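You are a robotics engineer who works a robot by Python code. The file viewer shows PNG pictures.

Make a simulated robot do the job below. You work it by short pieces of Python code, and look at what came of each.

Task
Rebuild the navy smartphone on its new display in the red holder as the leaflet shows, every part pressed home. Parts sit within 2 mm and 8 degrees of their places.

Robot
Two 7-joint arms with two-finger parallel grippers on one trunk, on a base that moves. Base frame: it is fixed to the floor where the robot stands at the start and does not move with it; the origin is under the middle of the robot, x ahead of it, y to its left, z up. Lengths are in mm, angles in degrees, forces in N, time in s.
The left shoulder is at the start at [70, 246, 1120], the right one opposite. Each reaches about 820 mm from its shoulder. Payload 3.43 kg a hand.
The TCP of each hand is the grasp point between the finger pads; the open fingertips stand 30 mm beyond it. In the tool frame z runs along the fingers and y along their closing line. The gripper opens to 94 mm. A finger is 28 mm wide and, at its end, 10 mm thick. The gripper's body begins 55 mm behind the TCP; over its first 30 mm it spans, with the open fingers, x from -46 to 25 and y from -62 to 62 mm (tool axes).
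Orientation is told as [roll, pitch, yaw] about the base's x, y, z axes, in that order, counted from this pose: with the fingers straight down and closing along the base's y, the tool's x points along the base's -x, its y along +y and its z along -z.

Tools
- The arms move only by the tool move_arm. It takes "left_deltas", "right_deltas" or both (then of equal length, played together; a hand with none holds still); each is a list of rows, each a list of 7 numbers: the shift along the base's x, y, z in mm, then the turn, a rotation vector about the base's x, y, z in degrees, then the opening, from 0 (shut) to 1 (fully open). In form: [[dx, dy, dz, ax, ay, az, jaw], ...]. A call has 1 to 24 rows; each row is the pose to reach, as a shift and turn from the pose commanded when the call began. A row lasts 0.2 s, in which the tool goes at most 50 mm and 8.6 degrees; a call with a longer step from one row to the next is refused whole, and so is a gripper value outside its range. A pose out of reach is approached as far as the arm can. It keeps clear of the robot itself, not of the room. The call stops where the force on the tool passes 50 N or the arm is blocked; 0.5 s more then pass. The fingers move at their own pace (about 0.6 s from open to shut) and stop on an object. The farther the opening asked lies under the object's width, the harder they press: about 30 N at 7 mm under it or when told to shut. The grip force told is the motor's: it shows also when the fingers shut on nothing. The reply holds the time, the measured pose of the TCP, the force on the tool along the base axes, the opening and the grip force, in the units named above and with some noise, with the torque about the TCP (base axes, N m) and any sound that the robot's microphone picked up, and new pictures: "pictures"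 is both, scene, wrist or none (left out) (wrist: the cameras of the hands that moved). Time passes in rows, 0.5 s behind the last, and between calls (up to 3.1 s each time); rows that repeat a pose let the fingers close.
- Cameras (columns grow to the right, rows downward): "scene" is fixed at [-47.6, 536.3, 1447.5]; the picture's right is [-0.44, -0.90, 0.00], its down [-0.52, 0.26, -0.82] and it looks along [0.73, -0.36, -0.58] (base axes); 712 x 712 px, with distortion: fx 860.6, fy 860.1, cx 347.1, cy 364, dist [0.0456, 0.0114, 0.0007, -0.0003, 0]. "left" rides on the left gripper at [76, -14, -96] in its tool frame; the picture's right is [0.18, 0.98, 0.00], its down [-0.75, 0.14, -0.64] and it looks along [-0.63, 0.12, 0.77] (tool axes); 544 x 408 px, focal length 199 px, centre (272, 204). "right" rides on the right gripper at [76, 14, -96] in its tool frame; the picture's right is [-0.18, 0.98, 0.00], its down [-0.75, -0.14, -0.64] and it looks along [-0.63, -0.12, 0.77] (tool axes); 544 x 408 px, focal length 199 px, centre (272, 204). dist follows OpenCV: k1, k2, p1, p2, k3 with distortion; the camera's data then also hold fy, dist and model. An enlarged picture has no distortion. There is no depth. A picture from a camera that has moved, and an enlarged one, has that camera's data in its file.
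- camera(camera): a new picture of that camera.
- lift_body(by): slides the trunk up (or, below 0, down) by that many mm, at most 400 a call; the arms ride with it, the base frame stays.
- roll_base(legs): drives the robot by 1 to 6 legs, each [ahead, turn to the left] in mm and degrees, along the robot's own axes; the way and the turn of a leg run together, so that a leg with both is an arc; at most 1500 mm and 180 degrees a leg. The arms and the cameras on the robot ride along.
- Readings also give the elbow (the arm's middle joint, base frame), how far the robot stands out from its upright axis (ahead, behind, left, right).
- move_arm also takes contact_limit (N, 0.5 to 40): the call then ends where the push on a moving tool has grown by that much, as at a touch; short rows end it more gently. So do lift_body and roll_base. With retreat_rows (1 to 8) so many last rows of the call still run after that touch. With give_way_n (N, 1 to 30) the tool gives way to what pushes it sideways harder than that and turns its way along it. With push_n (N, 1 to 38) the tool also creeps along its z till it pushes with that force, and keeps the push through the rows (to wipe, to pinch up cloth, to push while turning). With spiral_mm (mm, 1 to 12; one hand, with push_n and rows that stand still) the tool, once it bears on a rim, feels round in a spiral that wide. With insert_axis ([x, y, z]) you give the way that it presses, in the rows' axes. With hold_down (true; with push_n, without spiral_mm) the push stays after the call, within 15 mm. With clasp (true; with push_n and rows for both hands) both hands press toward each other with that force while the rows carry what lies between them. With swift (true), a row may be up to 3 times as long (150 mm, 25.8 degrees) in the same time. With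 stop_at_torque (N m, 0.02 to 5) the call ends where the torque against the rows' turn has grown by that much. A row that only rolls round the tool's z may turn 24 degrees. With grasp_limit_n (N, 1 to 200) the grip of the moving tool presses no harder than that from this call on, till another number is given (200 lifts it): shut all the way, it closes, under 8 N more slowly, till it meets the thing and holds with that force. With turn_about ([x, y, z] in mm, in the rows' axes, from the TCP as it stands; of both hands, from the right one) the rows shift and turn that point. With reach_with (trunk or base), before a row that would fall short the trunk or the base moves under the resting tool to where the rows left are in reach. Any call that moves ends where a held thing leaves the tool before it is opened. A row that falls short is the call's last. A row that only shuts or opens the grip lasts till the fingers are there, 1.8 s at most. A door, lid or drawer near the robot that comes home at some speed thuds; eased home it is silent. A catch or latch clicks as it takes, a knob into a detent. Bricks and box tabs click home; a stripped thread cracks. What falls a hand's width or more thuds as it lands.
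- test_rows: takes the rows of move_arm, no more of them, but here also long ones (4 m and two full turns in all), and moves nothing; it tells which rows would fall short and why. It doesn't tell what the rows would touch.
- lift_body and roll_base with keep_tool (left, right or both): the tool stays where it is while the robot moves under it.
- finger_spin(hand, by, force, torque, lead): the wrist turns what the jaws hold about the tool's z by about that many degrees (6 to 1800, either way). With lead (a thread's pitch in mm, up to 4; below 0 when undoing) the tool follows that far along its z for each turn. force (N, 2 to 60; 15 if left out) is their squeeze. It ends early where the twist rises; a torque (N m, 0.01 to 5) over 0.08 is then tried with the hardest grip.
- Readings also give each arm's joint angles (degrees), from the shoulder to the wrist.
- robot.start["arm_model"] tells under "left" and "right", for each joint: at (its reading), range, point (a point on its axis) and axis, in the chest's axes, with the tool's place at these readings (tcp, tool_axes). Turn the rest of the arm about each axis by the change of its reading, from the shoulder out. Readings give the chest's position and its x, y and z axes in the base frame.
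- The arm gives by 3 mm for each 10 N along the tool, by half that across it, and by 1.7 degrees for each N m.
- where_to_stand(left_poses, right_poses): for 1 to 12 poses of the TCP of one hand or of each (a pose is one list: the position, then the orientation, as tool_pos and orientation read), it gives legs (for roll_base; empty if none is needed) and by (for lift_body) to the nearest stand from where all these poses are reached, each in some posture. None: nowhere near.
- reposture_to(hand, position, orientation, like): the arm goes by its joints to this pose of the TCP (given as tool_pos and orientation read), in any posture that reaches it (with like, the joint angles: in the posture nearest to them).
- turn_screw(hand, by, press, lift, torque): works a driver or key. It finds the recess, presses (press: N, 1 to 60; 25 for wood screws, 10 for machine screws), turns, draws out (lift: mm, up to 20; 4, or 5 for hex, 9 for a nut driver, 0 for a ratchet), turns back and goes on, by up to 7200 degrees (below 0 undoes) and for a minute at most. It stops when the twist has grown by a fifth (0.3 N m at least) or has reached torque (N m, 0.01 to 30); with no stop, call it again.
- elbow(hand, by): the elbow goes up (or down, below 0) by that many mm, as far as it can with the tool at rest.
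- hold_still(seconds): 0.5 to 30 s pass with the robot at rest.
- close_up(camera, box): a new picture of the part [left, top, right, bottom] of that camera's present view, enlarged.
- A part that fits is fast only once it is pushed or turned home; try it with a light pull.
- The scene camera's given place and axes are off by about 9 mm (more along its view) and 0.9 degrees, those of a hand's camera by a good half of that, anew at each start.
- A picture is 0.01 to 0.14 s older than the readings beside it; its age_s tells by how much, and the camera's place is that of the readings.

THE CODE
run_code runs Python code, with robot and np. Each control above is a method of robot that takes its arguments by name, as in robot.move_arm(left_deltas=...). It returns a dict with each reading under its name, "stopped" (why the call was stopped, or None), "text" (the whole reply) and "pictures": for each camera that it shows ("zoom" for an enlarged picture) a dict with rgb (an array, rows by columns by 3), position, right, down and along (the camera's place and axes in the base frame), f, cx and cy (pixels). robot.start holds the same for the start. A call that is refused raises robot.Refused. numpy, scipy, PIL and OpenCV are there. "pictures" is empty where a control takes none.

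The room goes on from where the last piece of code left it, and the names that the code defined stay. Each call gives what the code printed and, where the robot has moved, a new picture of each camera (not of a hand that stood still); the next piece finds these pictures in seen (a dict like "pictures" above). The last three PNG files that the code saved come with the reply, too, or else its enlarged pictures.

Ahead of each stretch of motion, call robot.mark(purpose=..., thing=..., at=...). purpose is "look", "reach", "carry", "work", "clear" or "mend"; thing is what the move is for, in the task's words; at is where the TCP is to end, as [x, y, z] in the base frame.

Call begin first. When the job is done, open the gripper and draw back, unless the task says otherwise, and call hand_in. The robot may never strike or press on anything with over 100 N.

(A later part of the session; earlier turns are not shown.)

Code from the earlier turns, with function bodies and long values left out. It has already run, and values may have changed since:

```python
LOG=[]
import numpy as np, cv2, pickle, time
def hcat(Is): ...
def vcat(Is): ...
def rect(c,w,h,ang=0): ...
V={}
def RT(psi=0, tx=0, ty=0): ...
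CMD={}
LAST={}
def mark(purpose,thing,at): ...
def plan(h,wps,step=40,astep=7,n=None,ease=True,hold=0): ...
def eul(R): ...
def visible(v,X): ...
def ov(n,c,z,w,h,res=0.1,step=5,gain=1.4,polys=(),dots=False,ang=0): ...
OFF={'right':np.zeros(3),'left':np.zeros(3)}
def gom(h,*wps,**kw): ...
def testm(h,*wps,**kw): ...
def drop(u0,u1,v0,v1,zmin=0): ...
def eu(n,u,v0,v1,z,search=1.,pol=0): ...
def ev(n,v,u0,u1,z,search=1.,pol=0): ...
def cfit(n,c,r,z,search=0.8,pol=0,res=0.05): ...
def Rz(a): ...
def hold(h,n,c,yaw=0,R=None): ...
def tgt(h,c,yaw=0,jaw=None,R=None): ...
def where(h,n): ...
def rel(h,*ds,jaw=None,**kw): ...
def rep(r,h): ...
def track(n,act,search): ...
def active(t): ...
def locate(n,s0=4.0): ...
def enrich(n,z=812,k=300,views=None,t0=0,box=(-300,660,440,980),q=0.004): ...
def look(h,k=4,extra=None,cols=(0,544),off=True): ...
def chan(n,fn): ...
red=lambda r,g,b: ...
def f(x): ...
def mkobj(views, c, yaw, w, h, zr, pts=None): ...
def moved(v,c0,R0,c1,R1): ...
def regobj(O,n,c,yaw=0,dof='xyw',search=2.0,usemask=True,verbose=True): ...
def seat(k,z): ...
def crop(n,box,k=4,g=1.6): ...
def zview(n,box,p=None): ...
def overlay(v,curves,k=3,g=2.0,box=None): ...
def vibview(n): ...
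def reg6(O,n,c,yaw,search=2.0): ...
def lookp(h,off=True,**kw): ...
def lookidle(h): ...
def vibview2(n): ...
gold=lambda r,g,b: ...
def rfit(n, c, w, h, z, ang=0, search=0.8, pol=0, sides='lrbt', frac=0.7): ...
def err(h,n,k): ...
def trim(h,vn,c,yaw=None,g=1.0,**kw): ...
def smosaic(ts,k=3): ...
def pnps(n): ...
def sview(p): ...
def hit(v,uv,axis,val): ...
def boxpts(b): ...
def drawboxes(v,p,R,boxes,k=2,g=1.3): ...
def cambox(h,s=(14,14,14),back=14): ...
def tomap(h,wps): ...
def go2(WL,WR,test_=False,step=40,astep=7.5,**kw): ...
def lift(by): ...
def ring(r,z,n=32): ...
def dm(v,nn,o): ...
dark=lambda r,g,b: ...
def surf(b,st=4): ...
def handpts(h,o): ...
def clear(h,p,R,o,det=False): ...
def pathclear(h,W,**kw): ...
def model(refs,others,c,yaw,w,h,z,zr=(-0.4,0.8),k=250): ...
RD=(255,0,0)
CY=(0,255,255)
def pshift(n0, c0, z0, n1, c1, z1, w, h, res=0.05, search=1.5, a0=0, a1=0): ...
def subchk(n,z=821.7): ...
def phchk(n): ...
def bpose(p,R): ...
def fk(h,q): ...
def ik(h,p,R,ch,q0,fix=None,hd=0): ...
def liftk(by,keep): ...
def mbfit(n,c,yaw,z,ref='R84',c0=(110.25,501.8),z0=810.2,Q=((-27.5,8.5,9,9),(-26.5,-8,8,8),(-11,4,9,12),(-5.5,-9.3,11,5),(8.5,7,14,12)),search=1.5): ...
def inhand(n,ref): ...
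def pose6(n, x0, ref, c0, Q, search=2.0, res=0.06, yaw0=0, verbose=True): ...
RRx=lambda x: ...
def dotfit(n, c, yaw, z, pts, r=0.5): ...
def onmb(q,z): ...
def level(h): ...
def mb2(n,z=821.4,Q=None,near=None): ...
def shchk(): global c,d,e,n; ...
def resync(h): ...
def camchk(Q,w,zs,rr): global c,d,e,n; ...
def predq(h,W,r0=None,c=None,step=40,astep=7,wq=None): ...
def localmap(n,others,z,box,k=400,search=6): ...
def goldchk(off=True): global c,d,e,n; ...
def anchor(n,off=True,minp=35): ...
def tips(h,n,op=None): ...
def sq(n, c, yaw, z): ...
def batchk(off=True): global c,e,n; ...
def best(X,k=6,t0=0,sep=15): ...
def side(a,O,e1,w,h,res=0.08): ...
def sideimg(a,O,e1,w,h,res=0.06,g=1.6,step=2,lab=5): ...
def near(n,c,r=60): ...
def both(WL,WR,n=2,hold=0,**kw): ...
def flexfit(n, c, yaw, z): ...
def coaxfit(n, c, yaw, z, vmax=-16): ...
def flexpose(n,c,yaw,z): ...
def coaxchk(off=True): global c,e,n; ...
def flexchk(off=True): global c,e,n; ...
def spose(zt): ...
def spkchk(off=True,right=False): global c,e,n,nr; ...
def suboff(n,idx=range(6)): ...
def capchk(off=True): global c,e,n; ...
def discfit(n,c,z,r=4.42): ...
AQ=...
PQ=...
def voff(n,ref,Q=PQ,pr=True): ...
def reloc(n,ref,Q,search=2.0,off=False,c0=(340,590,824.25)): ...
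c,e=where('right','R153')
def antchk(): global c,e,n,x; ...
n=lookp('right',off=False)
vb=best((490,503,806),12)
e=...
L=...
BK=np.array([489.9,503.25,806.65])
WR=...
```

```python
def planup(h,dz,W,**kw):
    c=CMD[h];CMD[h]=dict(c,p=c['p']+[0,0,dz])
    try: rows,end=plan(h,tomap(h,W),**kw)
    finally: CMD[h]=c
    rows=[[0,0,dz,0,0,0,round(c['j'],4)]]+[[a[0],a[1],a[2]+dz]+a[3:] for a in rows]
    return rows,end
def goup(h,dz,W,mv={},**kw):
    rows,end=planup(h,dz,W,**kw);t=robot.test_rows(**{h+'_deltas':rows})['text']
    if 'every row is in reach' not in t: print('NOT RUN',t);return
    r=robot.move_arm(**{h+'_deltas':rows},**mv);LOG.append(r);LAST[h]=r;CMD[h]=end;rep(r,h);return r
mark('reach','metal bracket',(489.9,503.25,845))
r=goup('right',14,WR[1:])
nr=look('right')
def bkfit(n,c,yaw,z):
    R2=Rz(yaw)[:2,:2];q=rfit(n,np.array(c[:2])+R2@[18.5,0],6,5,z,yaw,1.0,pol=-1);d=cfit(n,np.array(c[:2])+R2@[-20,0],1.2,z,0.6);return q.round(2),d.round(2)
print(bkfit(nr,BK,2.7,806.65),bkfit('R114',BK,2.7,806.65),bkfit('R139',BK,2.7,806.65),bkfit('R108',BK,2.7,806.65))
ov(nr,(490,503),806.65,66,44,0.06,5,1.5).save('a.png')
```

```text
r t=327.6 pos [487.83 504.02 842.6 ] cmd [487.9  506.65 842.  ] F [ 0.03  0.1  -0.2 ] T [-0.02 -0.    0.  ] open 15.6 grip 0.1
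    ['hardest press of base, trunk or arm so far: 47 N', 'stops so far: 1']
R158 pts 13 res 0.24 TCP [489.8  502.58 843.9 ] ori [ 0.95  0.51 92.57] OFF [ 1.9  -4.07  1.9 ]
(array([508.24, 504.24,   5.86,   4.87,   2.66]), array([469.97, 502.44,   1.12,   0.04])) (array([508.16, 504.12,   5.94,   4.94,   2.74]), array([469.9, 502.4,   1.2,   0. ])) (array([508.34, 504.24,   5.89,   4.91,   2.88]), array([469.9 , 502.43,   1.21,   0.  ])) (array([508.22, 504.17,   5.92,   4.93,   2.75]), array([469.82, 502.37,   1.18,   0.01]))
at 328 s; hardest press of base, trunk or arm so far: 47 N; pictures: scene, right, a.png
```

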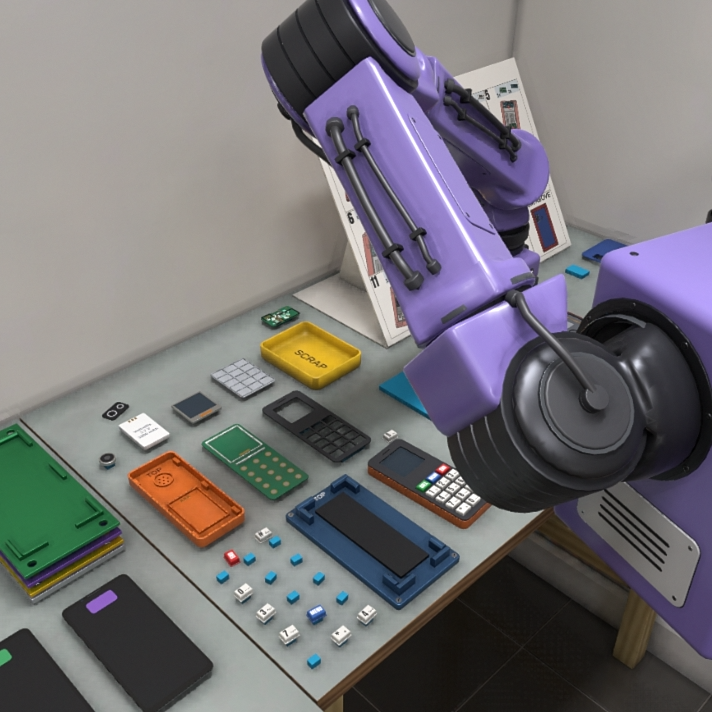

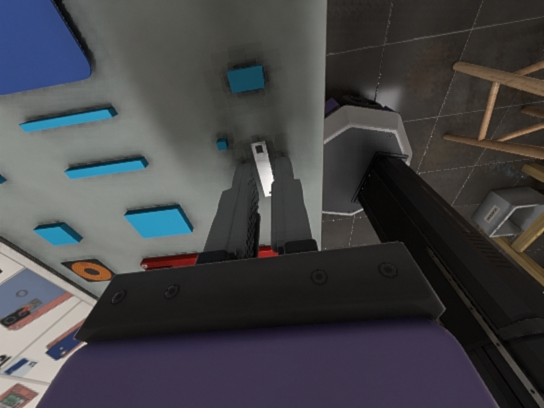

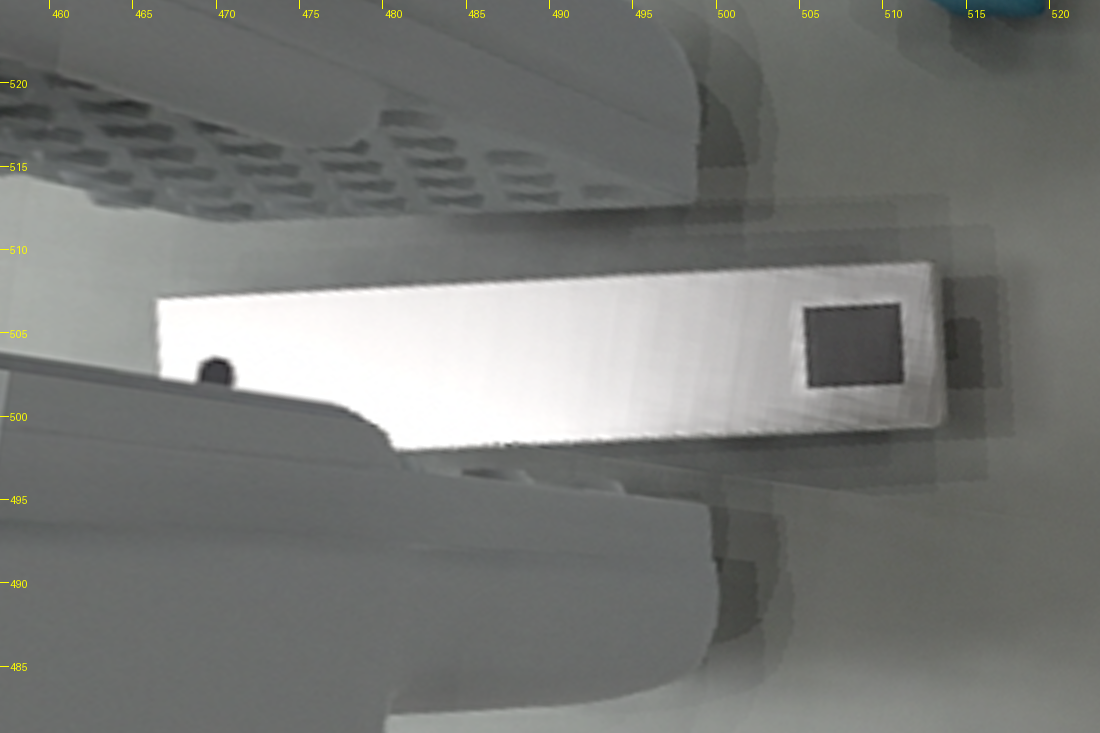

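```python
BK=np.array([489.9,503.35,806.65])
r=gom('right',((489.9,503.35,838.5),RT(92.7),15.6),((489.9,503.35,836.1),RT(92.7),15.6),n=3,contact_limit=5)
nr=look('right');print(tips('right',nr));print(bkfit(nr,BK,2.7,806.65))
ov(nr,(490,503),806.65,66,44,0.06,5,1.5).save('a.png')
```

```text
r t=328.6 pos [487.18 506.23 835.3 ] cmd [488.   507.42 834.2 ] F [ 0.47  0.48 -0.1 ] T [-0.01 -0.02  0.03] open 15.6 grip 0.1
    ['hardest press of base, trunk or arm so far: 47 N', 'stops so far: 1']
few points 2
R159 pts 2 res 9.00 TCP [490.01 504.08 835.69] ori [-0.27  0.23 92.51] OFF [ 2.01 -3.35  1.49]
[[475.83 511.14 804.99]
 [503.8  512.37 805.12]
 [476.52 495.55 805.05]
 [504.49 496.78 805.19]]
(array([508.19, 504.24,   5.85,   4.87,   2.87]), array([470.12, 502.47,   1.38,   0.2 ]))
at 329 s; hardest press of base, trunk or arm so far: 47 N; pictures: scene, right, a.png
```

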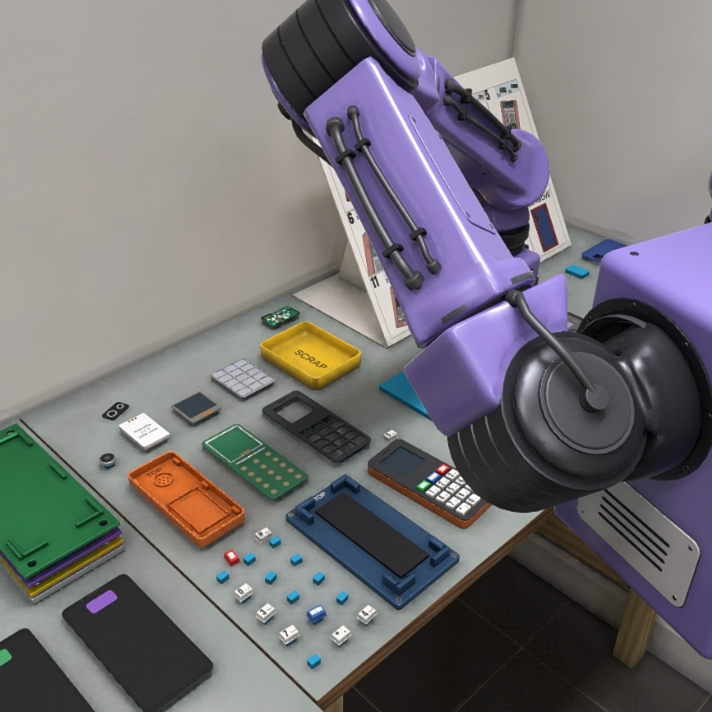

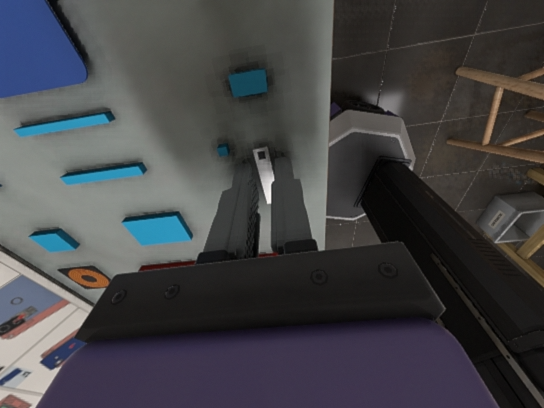

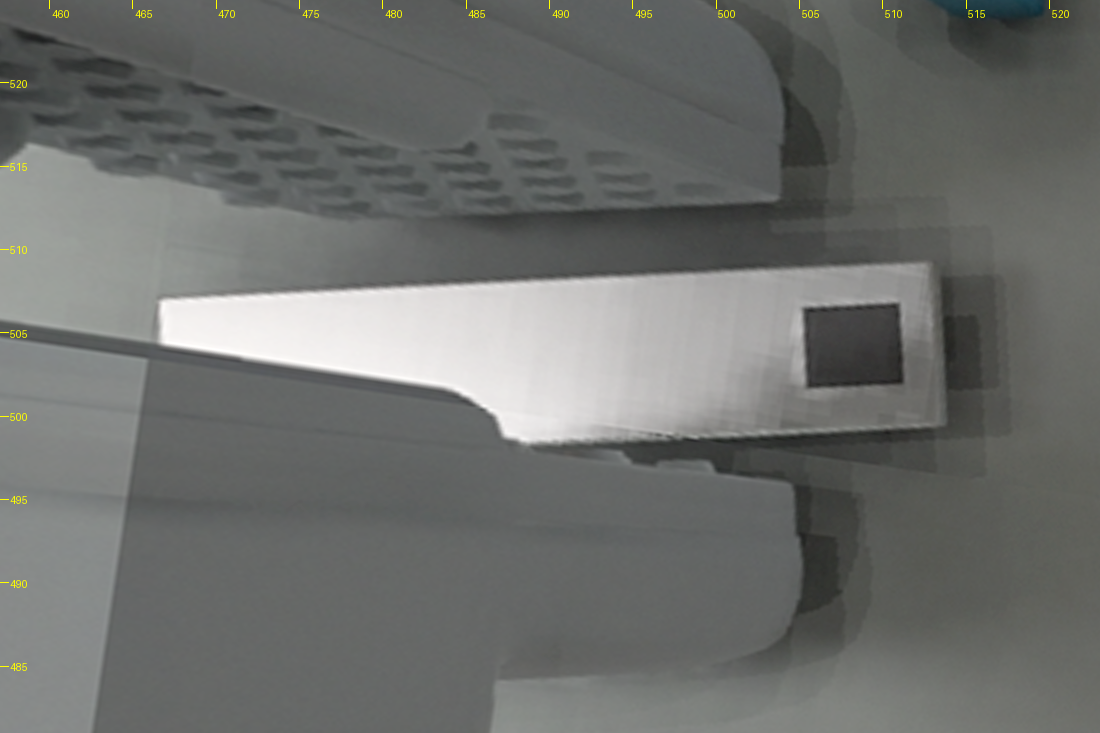

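```python
r=rel('right',(0,-0.45,0.1),jaw=0,n=1,hold=4,grasp_limit_n=10)
nr=look('right');print(tips('right',nr))
BQ=[((514,529),808.3,10,10),((546,501),808.3,24,22),((466,530),808.3,8,8)]
hcat([ov(nr,(490,503),806.65,66,44,0.06,5,1.5),ov(nr,(500,540),808.3,160,140,0.2,10,1.5)]).save('a.png')
print(bkfit(nr,BK,2.7,806.65))
```

```text
r t=330.4 pos [487.33 506.39 835.1 ] cmd [488.   506.97 834.3 ] F [ 0.19 -0.06  0.  ] T [-0.03  0.01  0.03] open 9.0 grip 16.3
    ['hardest press of base, trunk or arm so far: 47 N', 'stops so far: 1']
few points 5
few points 0
R160 pts 0 res 9.00 TCP [490.63 505.19 839.2 ] ori [-0.2  0.3 92.8] OFF [ 2.63 -1.78  4.9 ]
[[476.55 508.85 808.53]
 [504.51 510.21 808.63]
 [476.99 499.86 808.58]
 [504.95 501.22 808.67]]
(array([508.32, 504.12,   5.45,   5.2 ,  23.62]), array([469.65, 502.56,   1.4 ,   0.17]))
at 330 s; hardest press of base, trunk or arm so far: 47 N; pictures: scene, right, a.png
```

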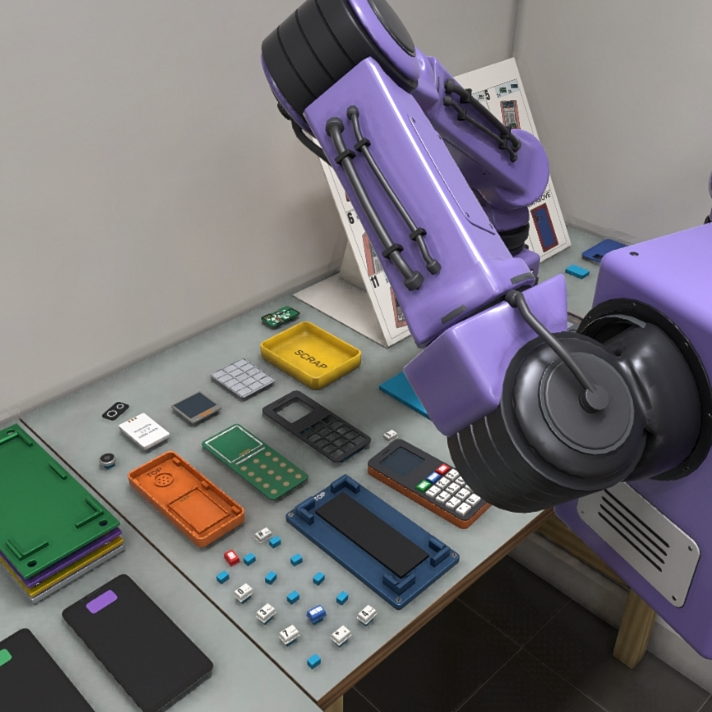

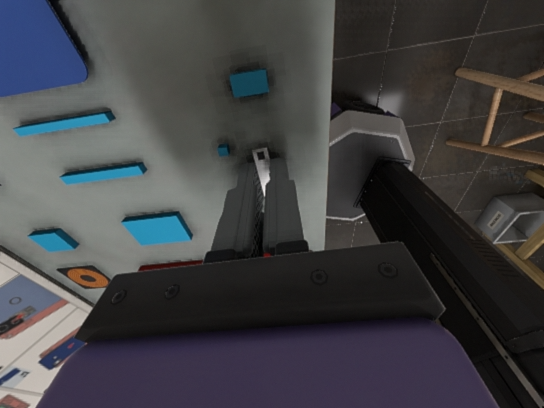

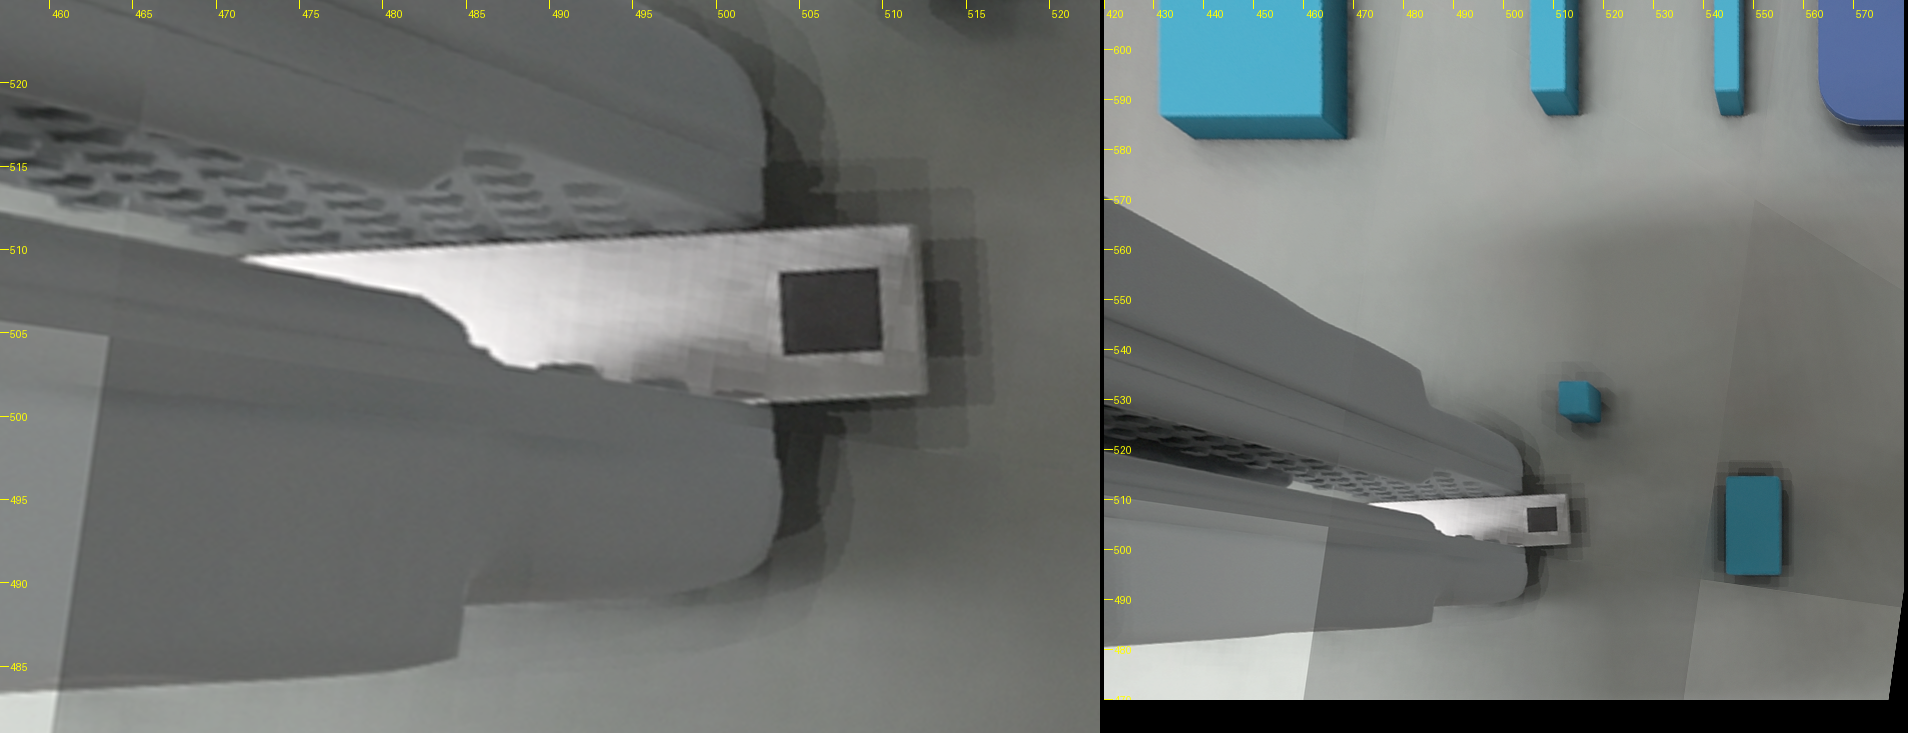

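```python
BQ=[((514.5,528),808.3,9,9),((545.5,494),808.3,7,7),((555,494),808.3,7,7),((545.5,512),808.3,7,7),((555,512),808.3,7,7),((433.5,583.5),808.3,8,8),((465,583.5),808.3,8,8),((510,588.5),808.3,12,7),((545,588.5),808.3,9,7),((510,648),808.3,12,7),((465,633),808.3,8,8)]
V['R160']['o'],V['R160']['R']=V['R159']['o'].copy(),V['R159']['R'].copy()
reloc('R159','R158',BQ,2.0,c0=(510,550,808.3));reloc('R160','R158',BQ,2.0,off=True,c0=(510,550,808.3))
for a in('R158','R159','R160'): print(bkfit(a,BK,2.7,806.65)[0],ev(a,509.1,504,512,806.65,0.8),ev(a,499.2,505,512,806.65,0.8))
print(tips('right','R160'))
hcat([ov(a,(500,503),806.65,40,24,0.06,5,1.5) for a in('R158','R160')]).save('a.png')
```

```text
pose6 11 [509.84 550.06 807.97   0.01  -0.12  -0.03] res 0.06
 reloc TCP [490.25 504.01 836.06] [-0.15  0.23 92.54] OFF [ 2.25 -2.96  1.77]
pose6 11 [509.89 549.83 808.11   0.05  -0.11  -0.29] res 0.07
 reloc TCP [490.4  504.17 835.96] [-0.16  0.27 92.8 ] OFF [ 2.4  -2.8   1.66]
[508.24 504.24   5.86   4.87   2.65] 509.0448 499.15298
[508.21 504.22   5.88   4.88   2.89] 509.02948 499.07578
[508.16 504.89   5.88   4.89   2.98] 509.72745 499.75473
[[476.29 507.84 805.3 ]
 [504.25 509.21 805.38]
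 [476.73 498.85 805.34]
 [504.69 500.22 805.42]]
at 330 s; hardest press of base, trunk or arm so far: 47 N; pictures: a.png
```

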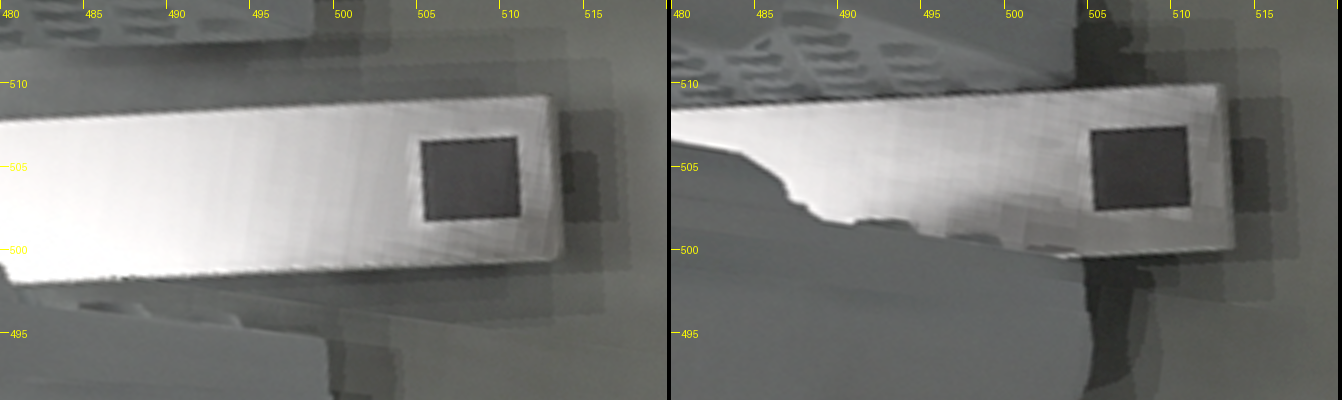

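```python
hold('right','R160',(491.25,504.05,806.65),2.85);BKV='R160'
for a in('R132','R146','R148','L54','L57','L59'):
    o=[]
    for nm,q,z,w,h in(('motor',(314,508.6),822.65,12,12),('chips',(337,502.8),821.55,11,5.5),('rimR',(356.5,509.5),822.4,4,7),('coax',(368.8,510.8),822.75,9,6)):
        X,s=pshift('R132',q,z,a,q,z,w,h,0.05,1.2);o.append((nm,(X-q).round(2).tolist(),s))
    print(a,o,'rib',round(float(eu(a,325.2,491,499,822.4,0.9,-1)),2))
print(rfit('R132',(351.7,511.45),10.8,8.8,822.4,0,0.5,pol=1),rfit('R148',(360.3,497),17,10.1,825.7,0,0.9,pol=1),rfit('R147',(360.3,497),17,10.1,825.7,0,0.9,pol=1))
hcat([ov(a,(356,504),822.4,36,30,0.06,2,1.8) for a in('R132','R148','L57')]).save('a.png')
```

```text
in hand [ 0.76  0.03 29.31]
R132 [('motor', [-0.01, 0.0], 0.98), ('chips', [0.0, 0.0], 0.99), ('rimR', [-0.0, 0.01], 0.93), ('coax', [-0.0, 0.0], 1.0)] rib 324.78
R146 [('motor', [-0.24, -0.17], 0.45), ('chips', [0.16, -0.76], 0.86), ('rimR', [1.16, 0.48], 0.14), ('coax', [0.24, 0.16], 0.43)] rib 324.28
R148 [('motor', [0.2, -0.19], 0.69), ('chips', [-0.64, 1.2], 0.11), ('rimR', [0.9, -0.34], 0.54), ('coax', [0.28, 0.17], 0.92)] rib 324.73
L54 [('motor', [-0.17, 0.3], 0.58), ('chips', [0.87, -0.34], 0.14), ('rimR', [0.12, 0.95], 0.41), ('coax', [-0.06, 0.03], 0.86)] rib 324.59
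L57 [('motor', [-0.22, 0.31], 0.58), ('chips', [0.52, -0.15], 0.16), ('rimR', [0.11, 0.93], 0.39), ('coax', [-0.1, 0.0], 0.93)] rib 324.53
L59 [('motor', [-0.18, 0.41], 0.57), ('chips', [0.07, -0.39], 0.95), ('rimR', [0.95, -0.76], 0.32), ('coax', [0.02, 0.43], 0.5)] rib 324.53
[351.78 511.56  10.6    8.59   0.56] [360.48 496.89  17.09  10.16   0.09] [360.63 496.78  17.11  10.16   0.11]
at 330 s; hardest press of base, trunk or arm so far: 47 N; pictures: a.png
```

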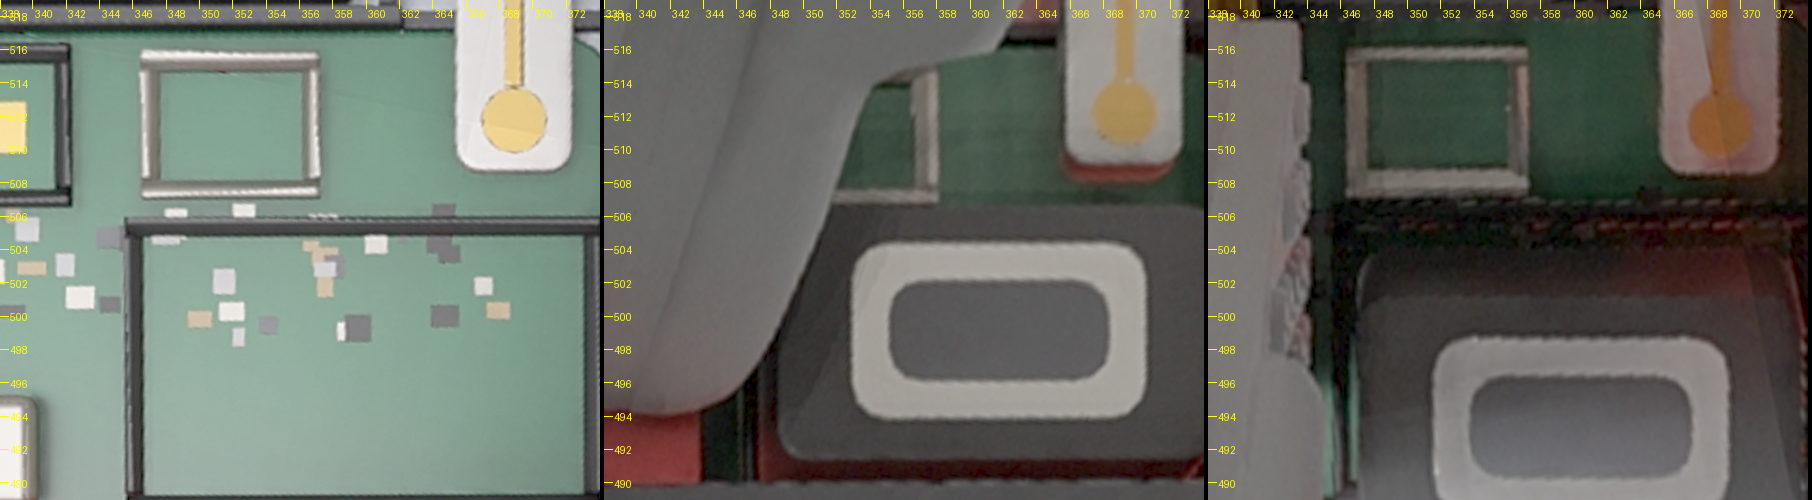

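```python
BP=np.array([352.3,511.1]);OFF['right']=np.array([1.8,-3.2,2.4])
t=tgt('right',np.r_[BP,835],0.07);print(t[0],eul(t[1]))
WR=[((489,504.3,858),RT(92.7),0),((450,506,880),RT(92),0),((375,510,880),t[1],0),(t[0],t[1],0)]
drop(464,516,495,512)
mark('carry','metal bracket',(351.6,511.1,856.8))
testm('right',*WR,step=30)
r=gom('right',*WR,step=30)
def bkchk(off=True):
    global n,c,e,BP
    n=lookp('right',off=off);c,e=where('right',n);print('held',c,e);print(tips('right',n)[:,2].round(2).tolist())
    q=rfit(n,c[:2]+Rz(e[2])[:2,:2]@[16.94,0],5.9,4.9,c[2],e[2],0.8,pol=-1);print('square',q,'-> peg',q[:2]-Rz(e[2])[:2,:2]@[16.94,0])
    hcat([ov(n,(360,503),c[2],50,44,0.06,2,1.5,polys=[(rect(c[:2]-[1.42,0],46.8,10,e[2]),RD)]),ov(n,(360,503),825.7,50,44,0.06,2,1.5,polys=[(rect(BP-[1.42,0],46.8,10,0),CY),(rect(BP+[7.95,-14.38],17,10.1,0),CY)])]).save('a.png')
bkchk()
```

```text
[351.46 511.27 864.31] [-0.16  0.27 90.02]
7 every row is in reach
r t=332.4 pos [347.2  512.28 862.2 ] cmd [349.66 514.47 861.91] F [-0.41 -0.29 -0.9 ] T [0.01 0.02 0.04] open 9.0 grip 17.1
    ['hardest press of base, trunk or arm so far: 47 N', 'stops so far: 1']
R161 pts 26 res 0.20 TCP [350.92 511.58 864.33] ori [-0.45  0.17 89.83] OFF [ 1.27 -2.89  2.42]
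reg6: few 1
  last phone pose TCP [350.53 512.11 864.36] [-0.45  0.17 89.99] OFF [ 0.87 -2.36  2.45]
held [351.52 512.   835.06] [ 0.11 -0.3   0.04]
[833.64, 833.86, 833.67, 833.89]
square [368.41 512.03   5.88   4.92   0.1 ] -> peg [351.47 512.01]
at 332 s; hardest press of base, trunk or arm so far: 47 N; pictures: scene, right, a.png
```

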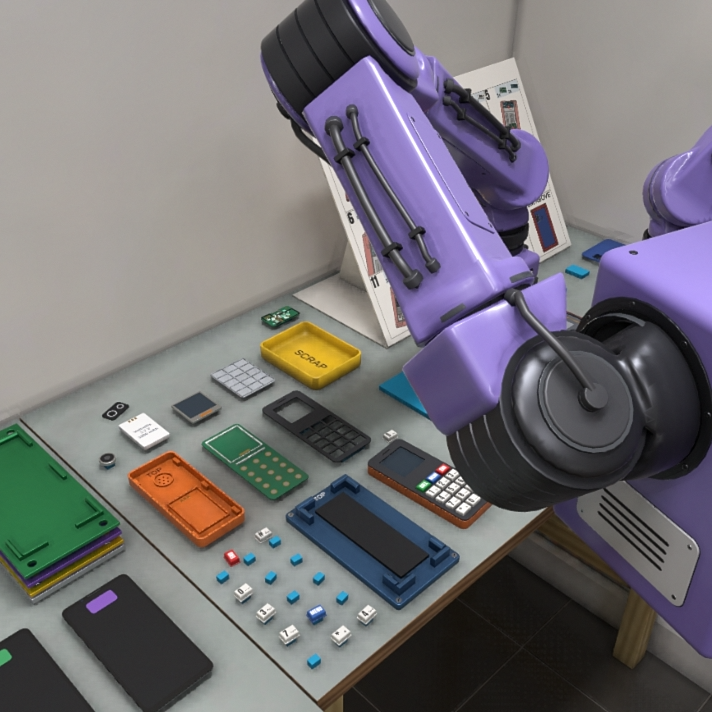

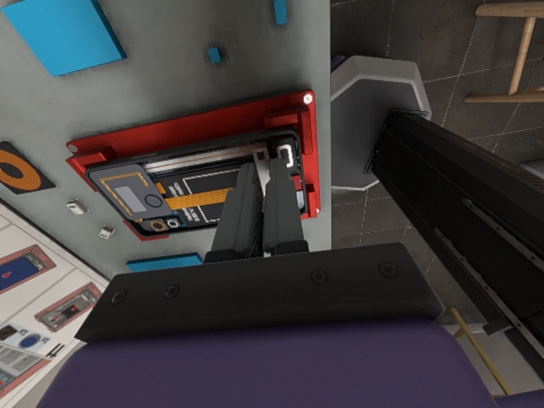

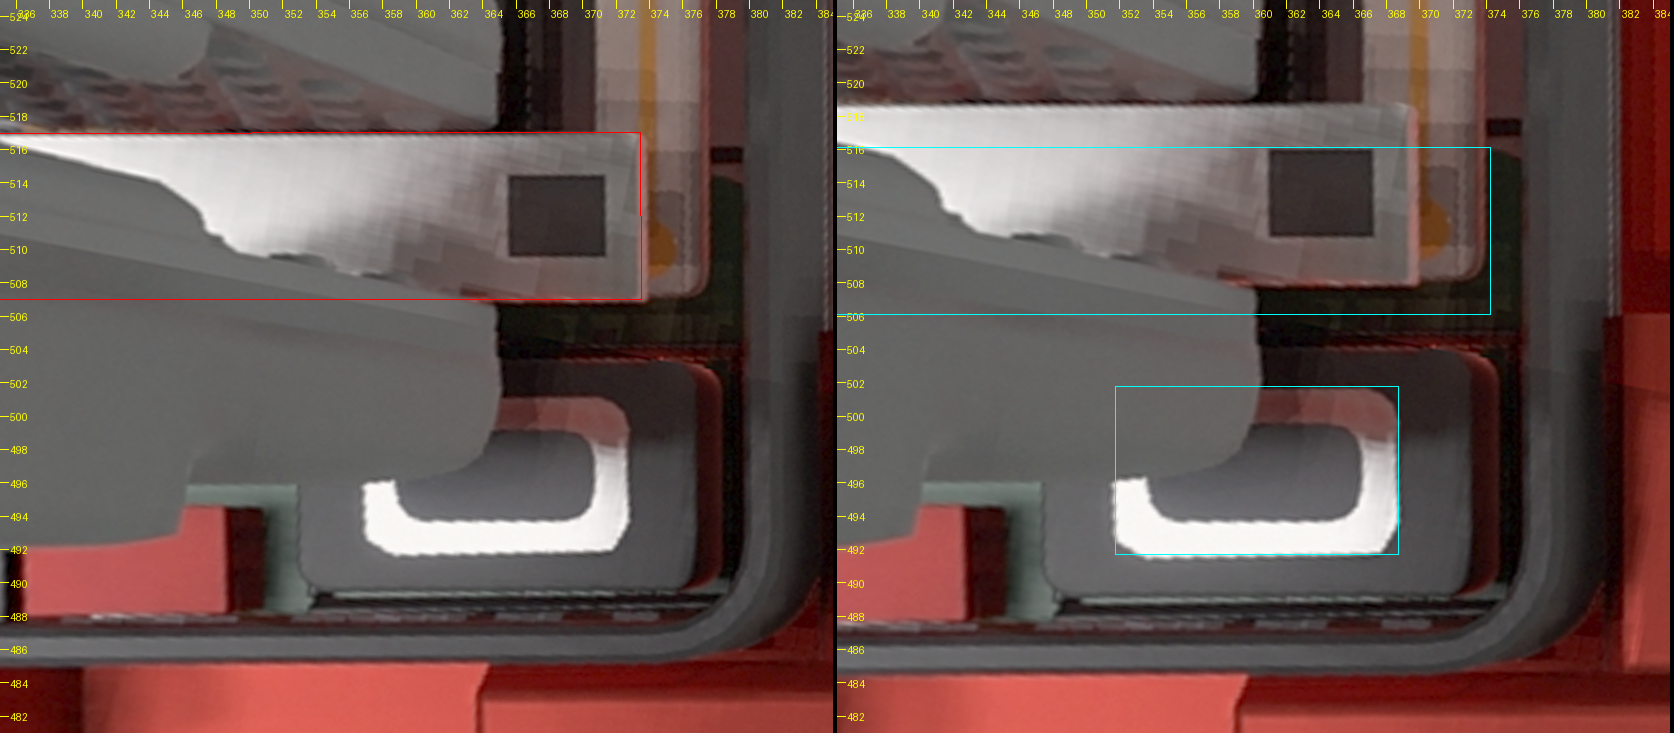

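```python
def rimnow(n):
    l,r_=eu(n,351.6,493.8,495.5,825.7,0.8,1),eu(n,368.7,494.5,497.5,825.7,0.8,-1);b=ev(n,491.6,356,364,825.7,0.8);t=ev(n,501.65,362,365.5,825.7,0.8)
    q=np.array([(l+r_)/2-7.95,b+5.08+14.38]);print('ring',np.round([l,r_,b,t],2),'rim',q);return q
BP=rimnow(n)
r=trim('right',n,np.r_[BP,828.4],None,n=3,contact_limit=3)
bkchk(False);print('ERR',c[:2]-rimnow(n))
```

```text
ring [351.65 368.6  491.63 501.68] rim [352.18 511.09]
r t=333.5 pos [349.95 512.65 855.7 ] cmd [350.31 513.56 855.25] F [-0.19  0.38 -0.7 ] T [-0.01  0.04 -0.01] open 9.0 grip 16.8
    ['hardest press of base, trunk or arm so far: 47 N', 'stops so far: 1']
R162 pts 27 res 0.25 TCP [352.81 510.64 858.27] ori [-0.29  0.09 89.91] OFF [ 2.5  -2.92  3.02]
reg6: few 1
  last phone pose TCP [352.42 511.18 858.3 ] [-0.29  0.09 90.07] OFF [ 2.11 -2.38  3.05]
held [353.33 511.11 829.  ] [ 0.19 -0.14  0.13]
[827.63, 827.77, 827.64, 827.78]
square [370.25 511.15   5.89   4.92   0.21] -> peg [353.31 511.12]
ring [351.99 368.89 491.82 501.78] rim [352.49 511.28]
ERR [ 0.84 -0.17]
at 334 s; hardest press of base, trunk or arm so far: 47 N; pictures: scene, right, a.png
```

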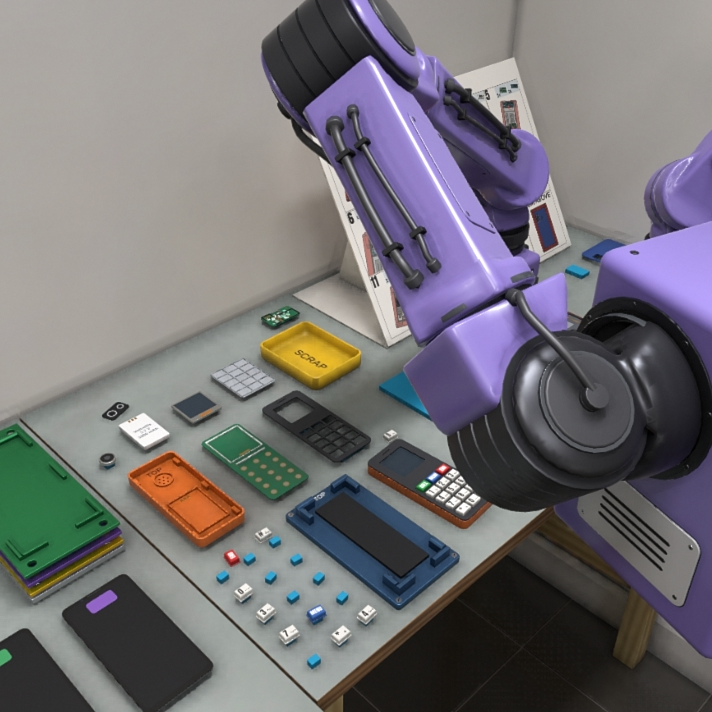

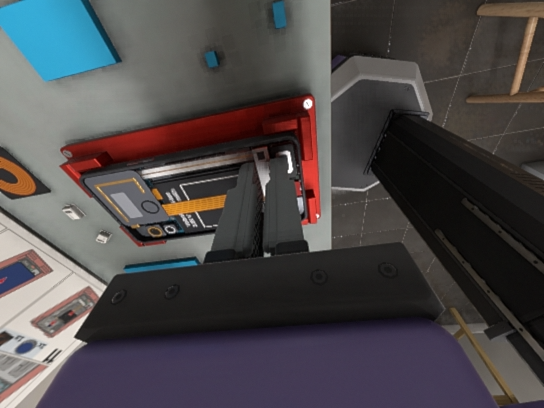

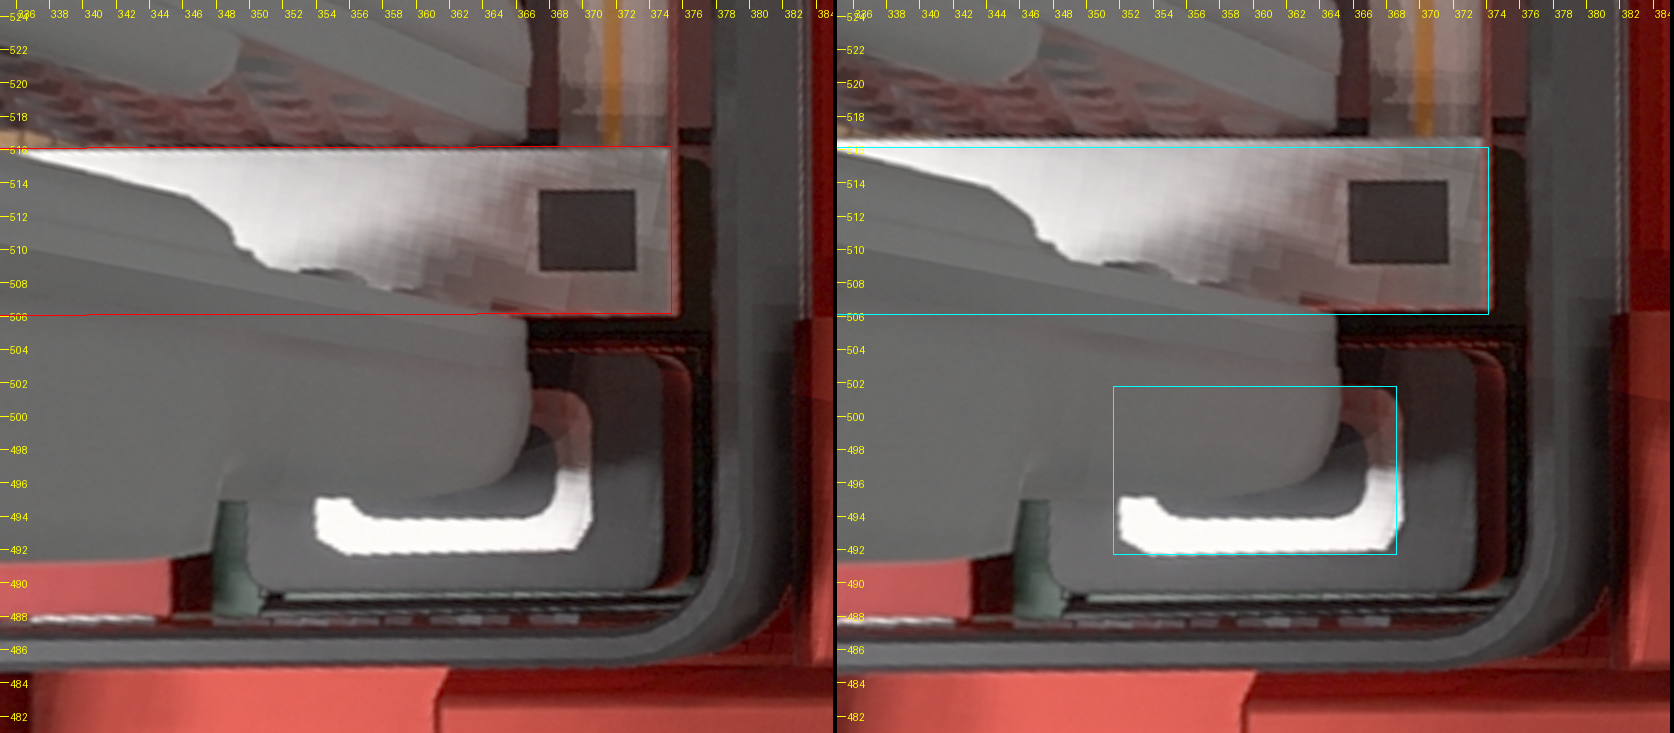

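```python
r=rel('right',(-0.5,0.1,-0.9),n=1)
bkchk(False);print('ERR',c[:2]-rimnow(n))
```

```text
r t=334.2 pos [348.57 511.   854.5 ] cmd [349.81 513.66 854.35] F [-0.42  0.98  1.5 ] T [-0.01 -0.01  0.  ] open 9.0 grip 16.6
    ['hardest press of base, trunk or arm so far: 47 N', 'stops so far: 1']
R163 pts 15 res 0.46 TCP [352.25 509.58 857.48] ori [-0.25  0.05 89.84] OFF [ 2.44 -4.08  3.13]
reg6: few 1
  last phone pose TCP [351.86 510.11 857.51] [-0.25  0.05 90.  ] OFF [ 2.04 -3.55  3.16]
held [352.75 510.06 828.21] [ 0.22 -0.1   0.05]
[826.85, 826.97, 826.86, 826.98]
square [369.6  510.12   5.91   4.92  -0.17] -> peg [352.66 510.1 ]
ring [351.88 368.76 491.18 501.84] rim [352.37 510.64]
ERR [ 0.38 -0.58]
at 334 s; hardest press of base, trunk or arm so far: 47 N; pictures: scene, a.png
```

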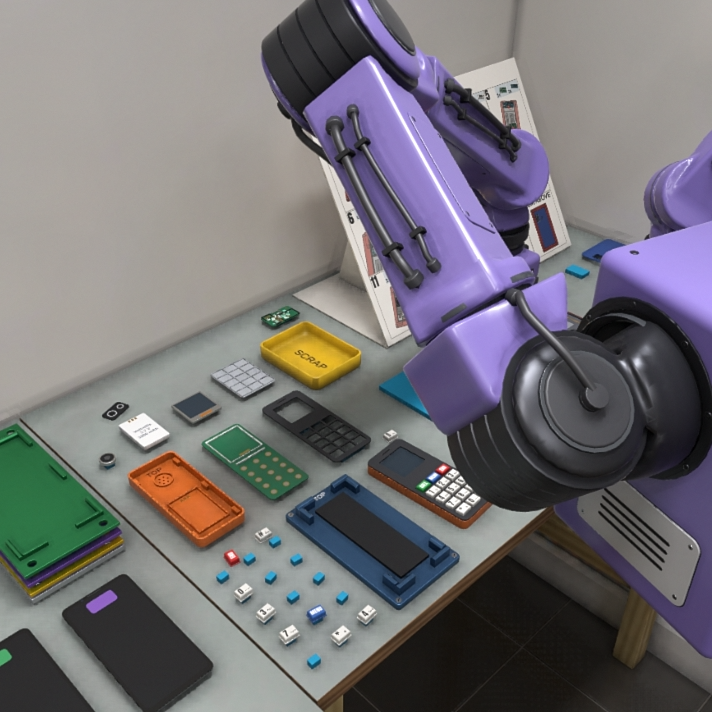

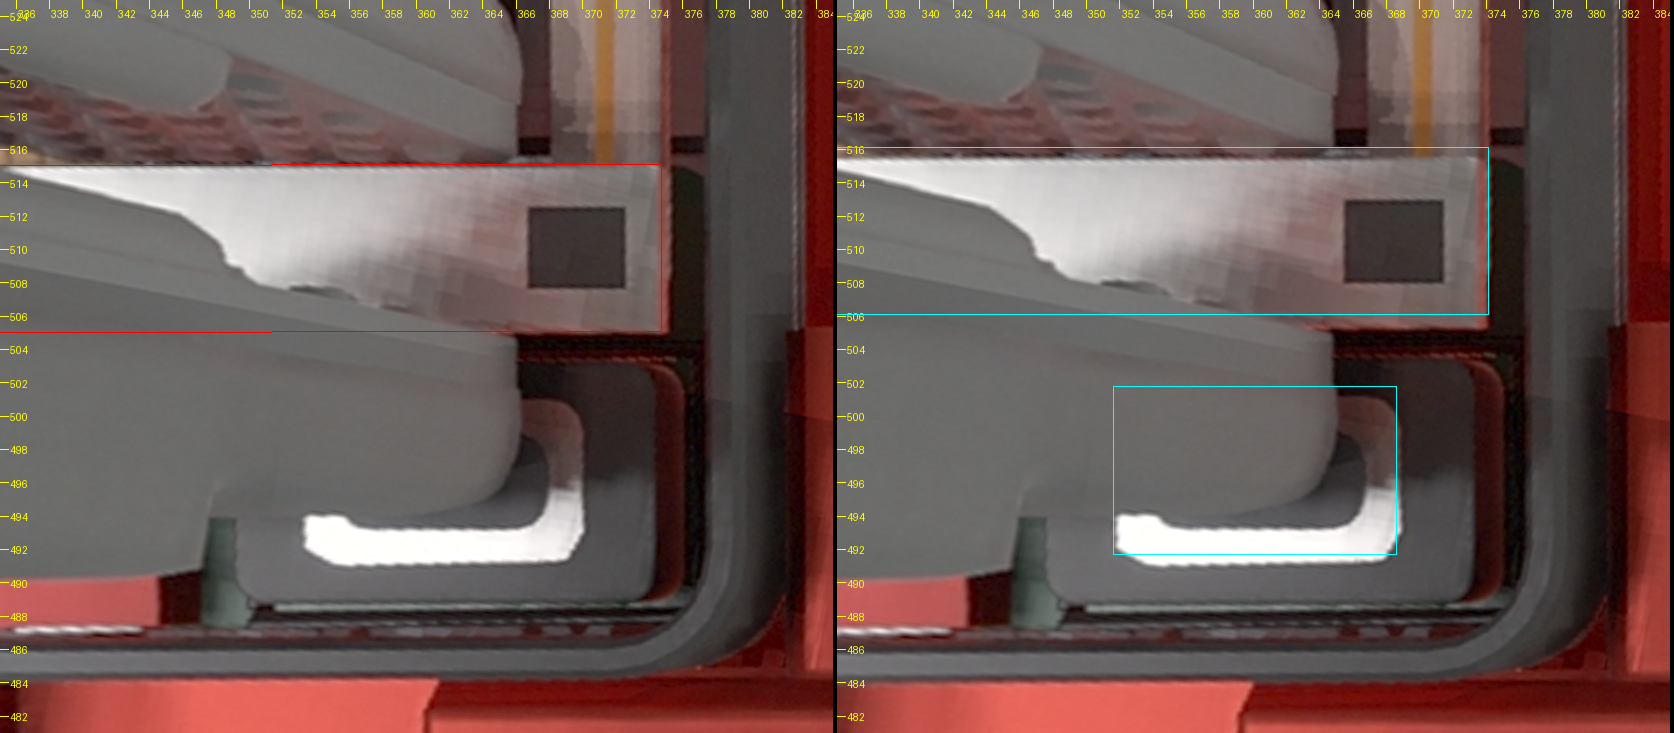

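```python
AP=[((350.34+q[0],623.75+q[1]),826.15+(q[4] if len(q)>4 else 0),q[2],q[3]) for q in AQ]
PQ3=AP+PQ[:4]+[((355,577.5),824.25,7,7),((367,493.5),825.7,8,6),((353,492),825.7,6,3.5),((342,489.5),824.9,5,4),((376,488),828,8,8),((436,583),808.3,8,8),((425,528.5),808.7,10,8)]
reloc('R163','R162',PQ3,2.0,c0=(350,560,825));n='R163';c,e=where('right',n);print(c,e,'ERR',c[:2]-rimnow(n),tips('right',n)[:,2])
```

```text
pose6 20 [350.06 559.37 825.28   0.05   0.1   -0.08] res 0.05
 reloc TCP [351.81 510.77 857.27] [-0.35  0.1  90.08] OFF [ 2.   -2.89  2.92]
ring [351.99 368.89 491.82 502.48] rim [352.49 511.28]
[352.75 510.69 827.96] [ 0.18 -0.2   0.13] ERR [ 0.26 -0.59] [826.58 826.75 826.59 826.76]
at 334 s; hardest press of base, trunk or arm so far: 47 N; pictures: none, as the robot has not moved
```

```python
def bkchk():
    global n,c,e
    n=lookp('right',off=False);reloc(n,'R162',PQ3,2.0,c0=(350,560,825));c,e=where('right',n);print('held',c,e,'ERR',c[:2]-rimnow(n));print(tips('right',n)[:,2].round(2).tolist())
    q=rfit(n,c[:2]+Rz(e[2])[:2,:2]@[16.94,0],5.9,4.9,c[2],e[2],0.8,pol=-1);print('square',q,'-> peg',q[:2]-Rz(e[2])[:2,:2]@[16.94,0])
    hcat([ov(n,(360,503),c[2],50,44,0.06,2,1.5,polys=[(rect(BP-[1.42,0],46.8,10,0),CY)])]).save('a.png')
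BP=np.array([352.49,511.28])
r=rel('right',(-0.1,0.35,-0.3),n=1)
bkchk()
```

```text
r t=334.5 pos [348.72 511.16 854.5 ] cmd [349.71 514.01 854.05] F [0.69 0.2  0.8 ] T [0.05 0.   0.01] open 9.0 grip 16.8
    ['hardest press of base, trunk or arm so far: 47 N', 'stops so far: 1']
R164 pts 15 res 0.50 TCP [352.63 509.48 857.69] ori [-0.25  0.06 89.85] OFF [ 2.92 -4.53  3.64]
reg6: few 1
  last phone pose TCP [352.24 510.02 857.72] [-0.25  0.06 90.01] OFF [ 2.53 -4.    3.67]
pose6 20 [350.19 559.11 825.46   0.05   0.09  -0.07] res 0.04
 reloc TCP [352.06 510.94 857.31] [-0.35  0.11 90.07] OFF [ 2.35 -3.07  3.26]
ring [351.96 368.89 491.82 502.38] rim [352.47 511.28]
held [353.   510.86 828.  ] [ 0.16 -0.19  0.13] ERR [ 0.53 -0.43]
[826.61, 826.78, 826.63, 826.8]
square [369.84 510.94   5.9    4.92  -0.08] -> peg [352.9  510.91]
at 335 s; hardest press of base, trunk or arm so far: 47 N; pictures: scene, a.png
```

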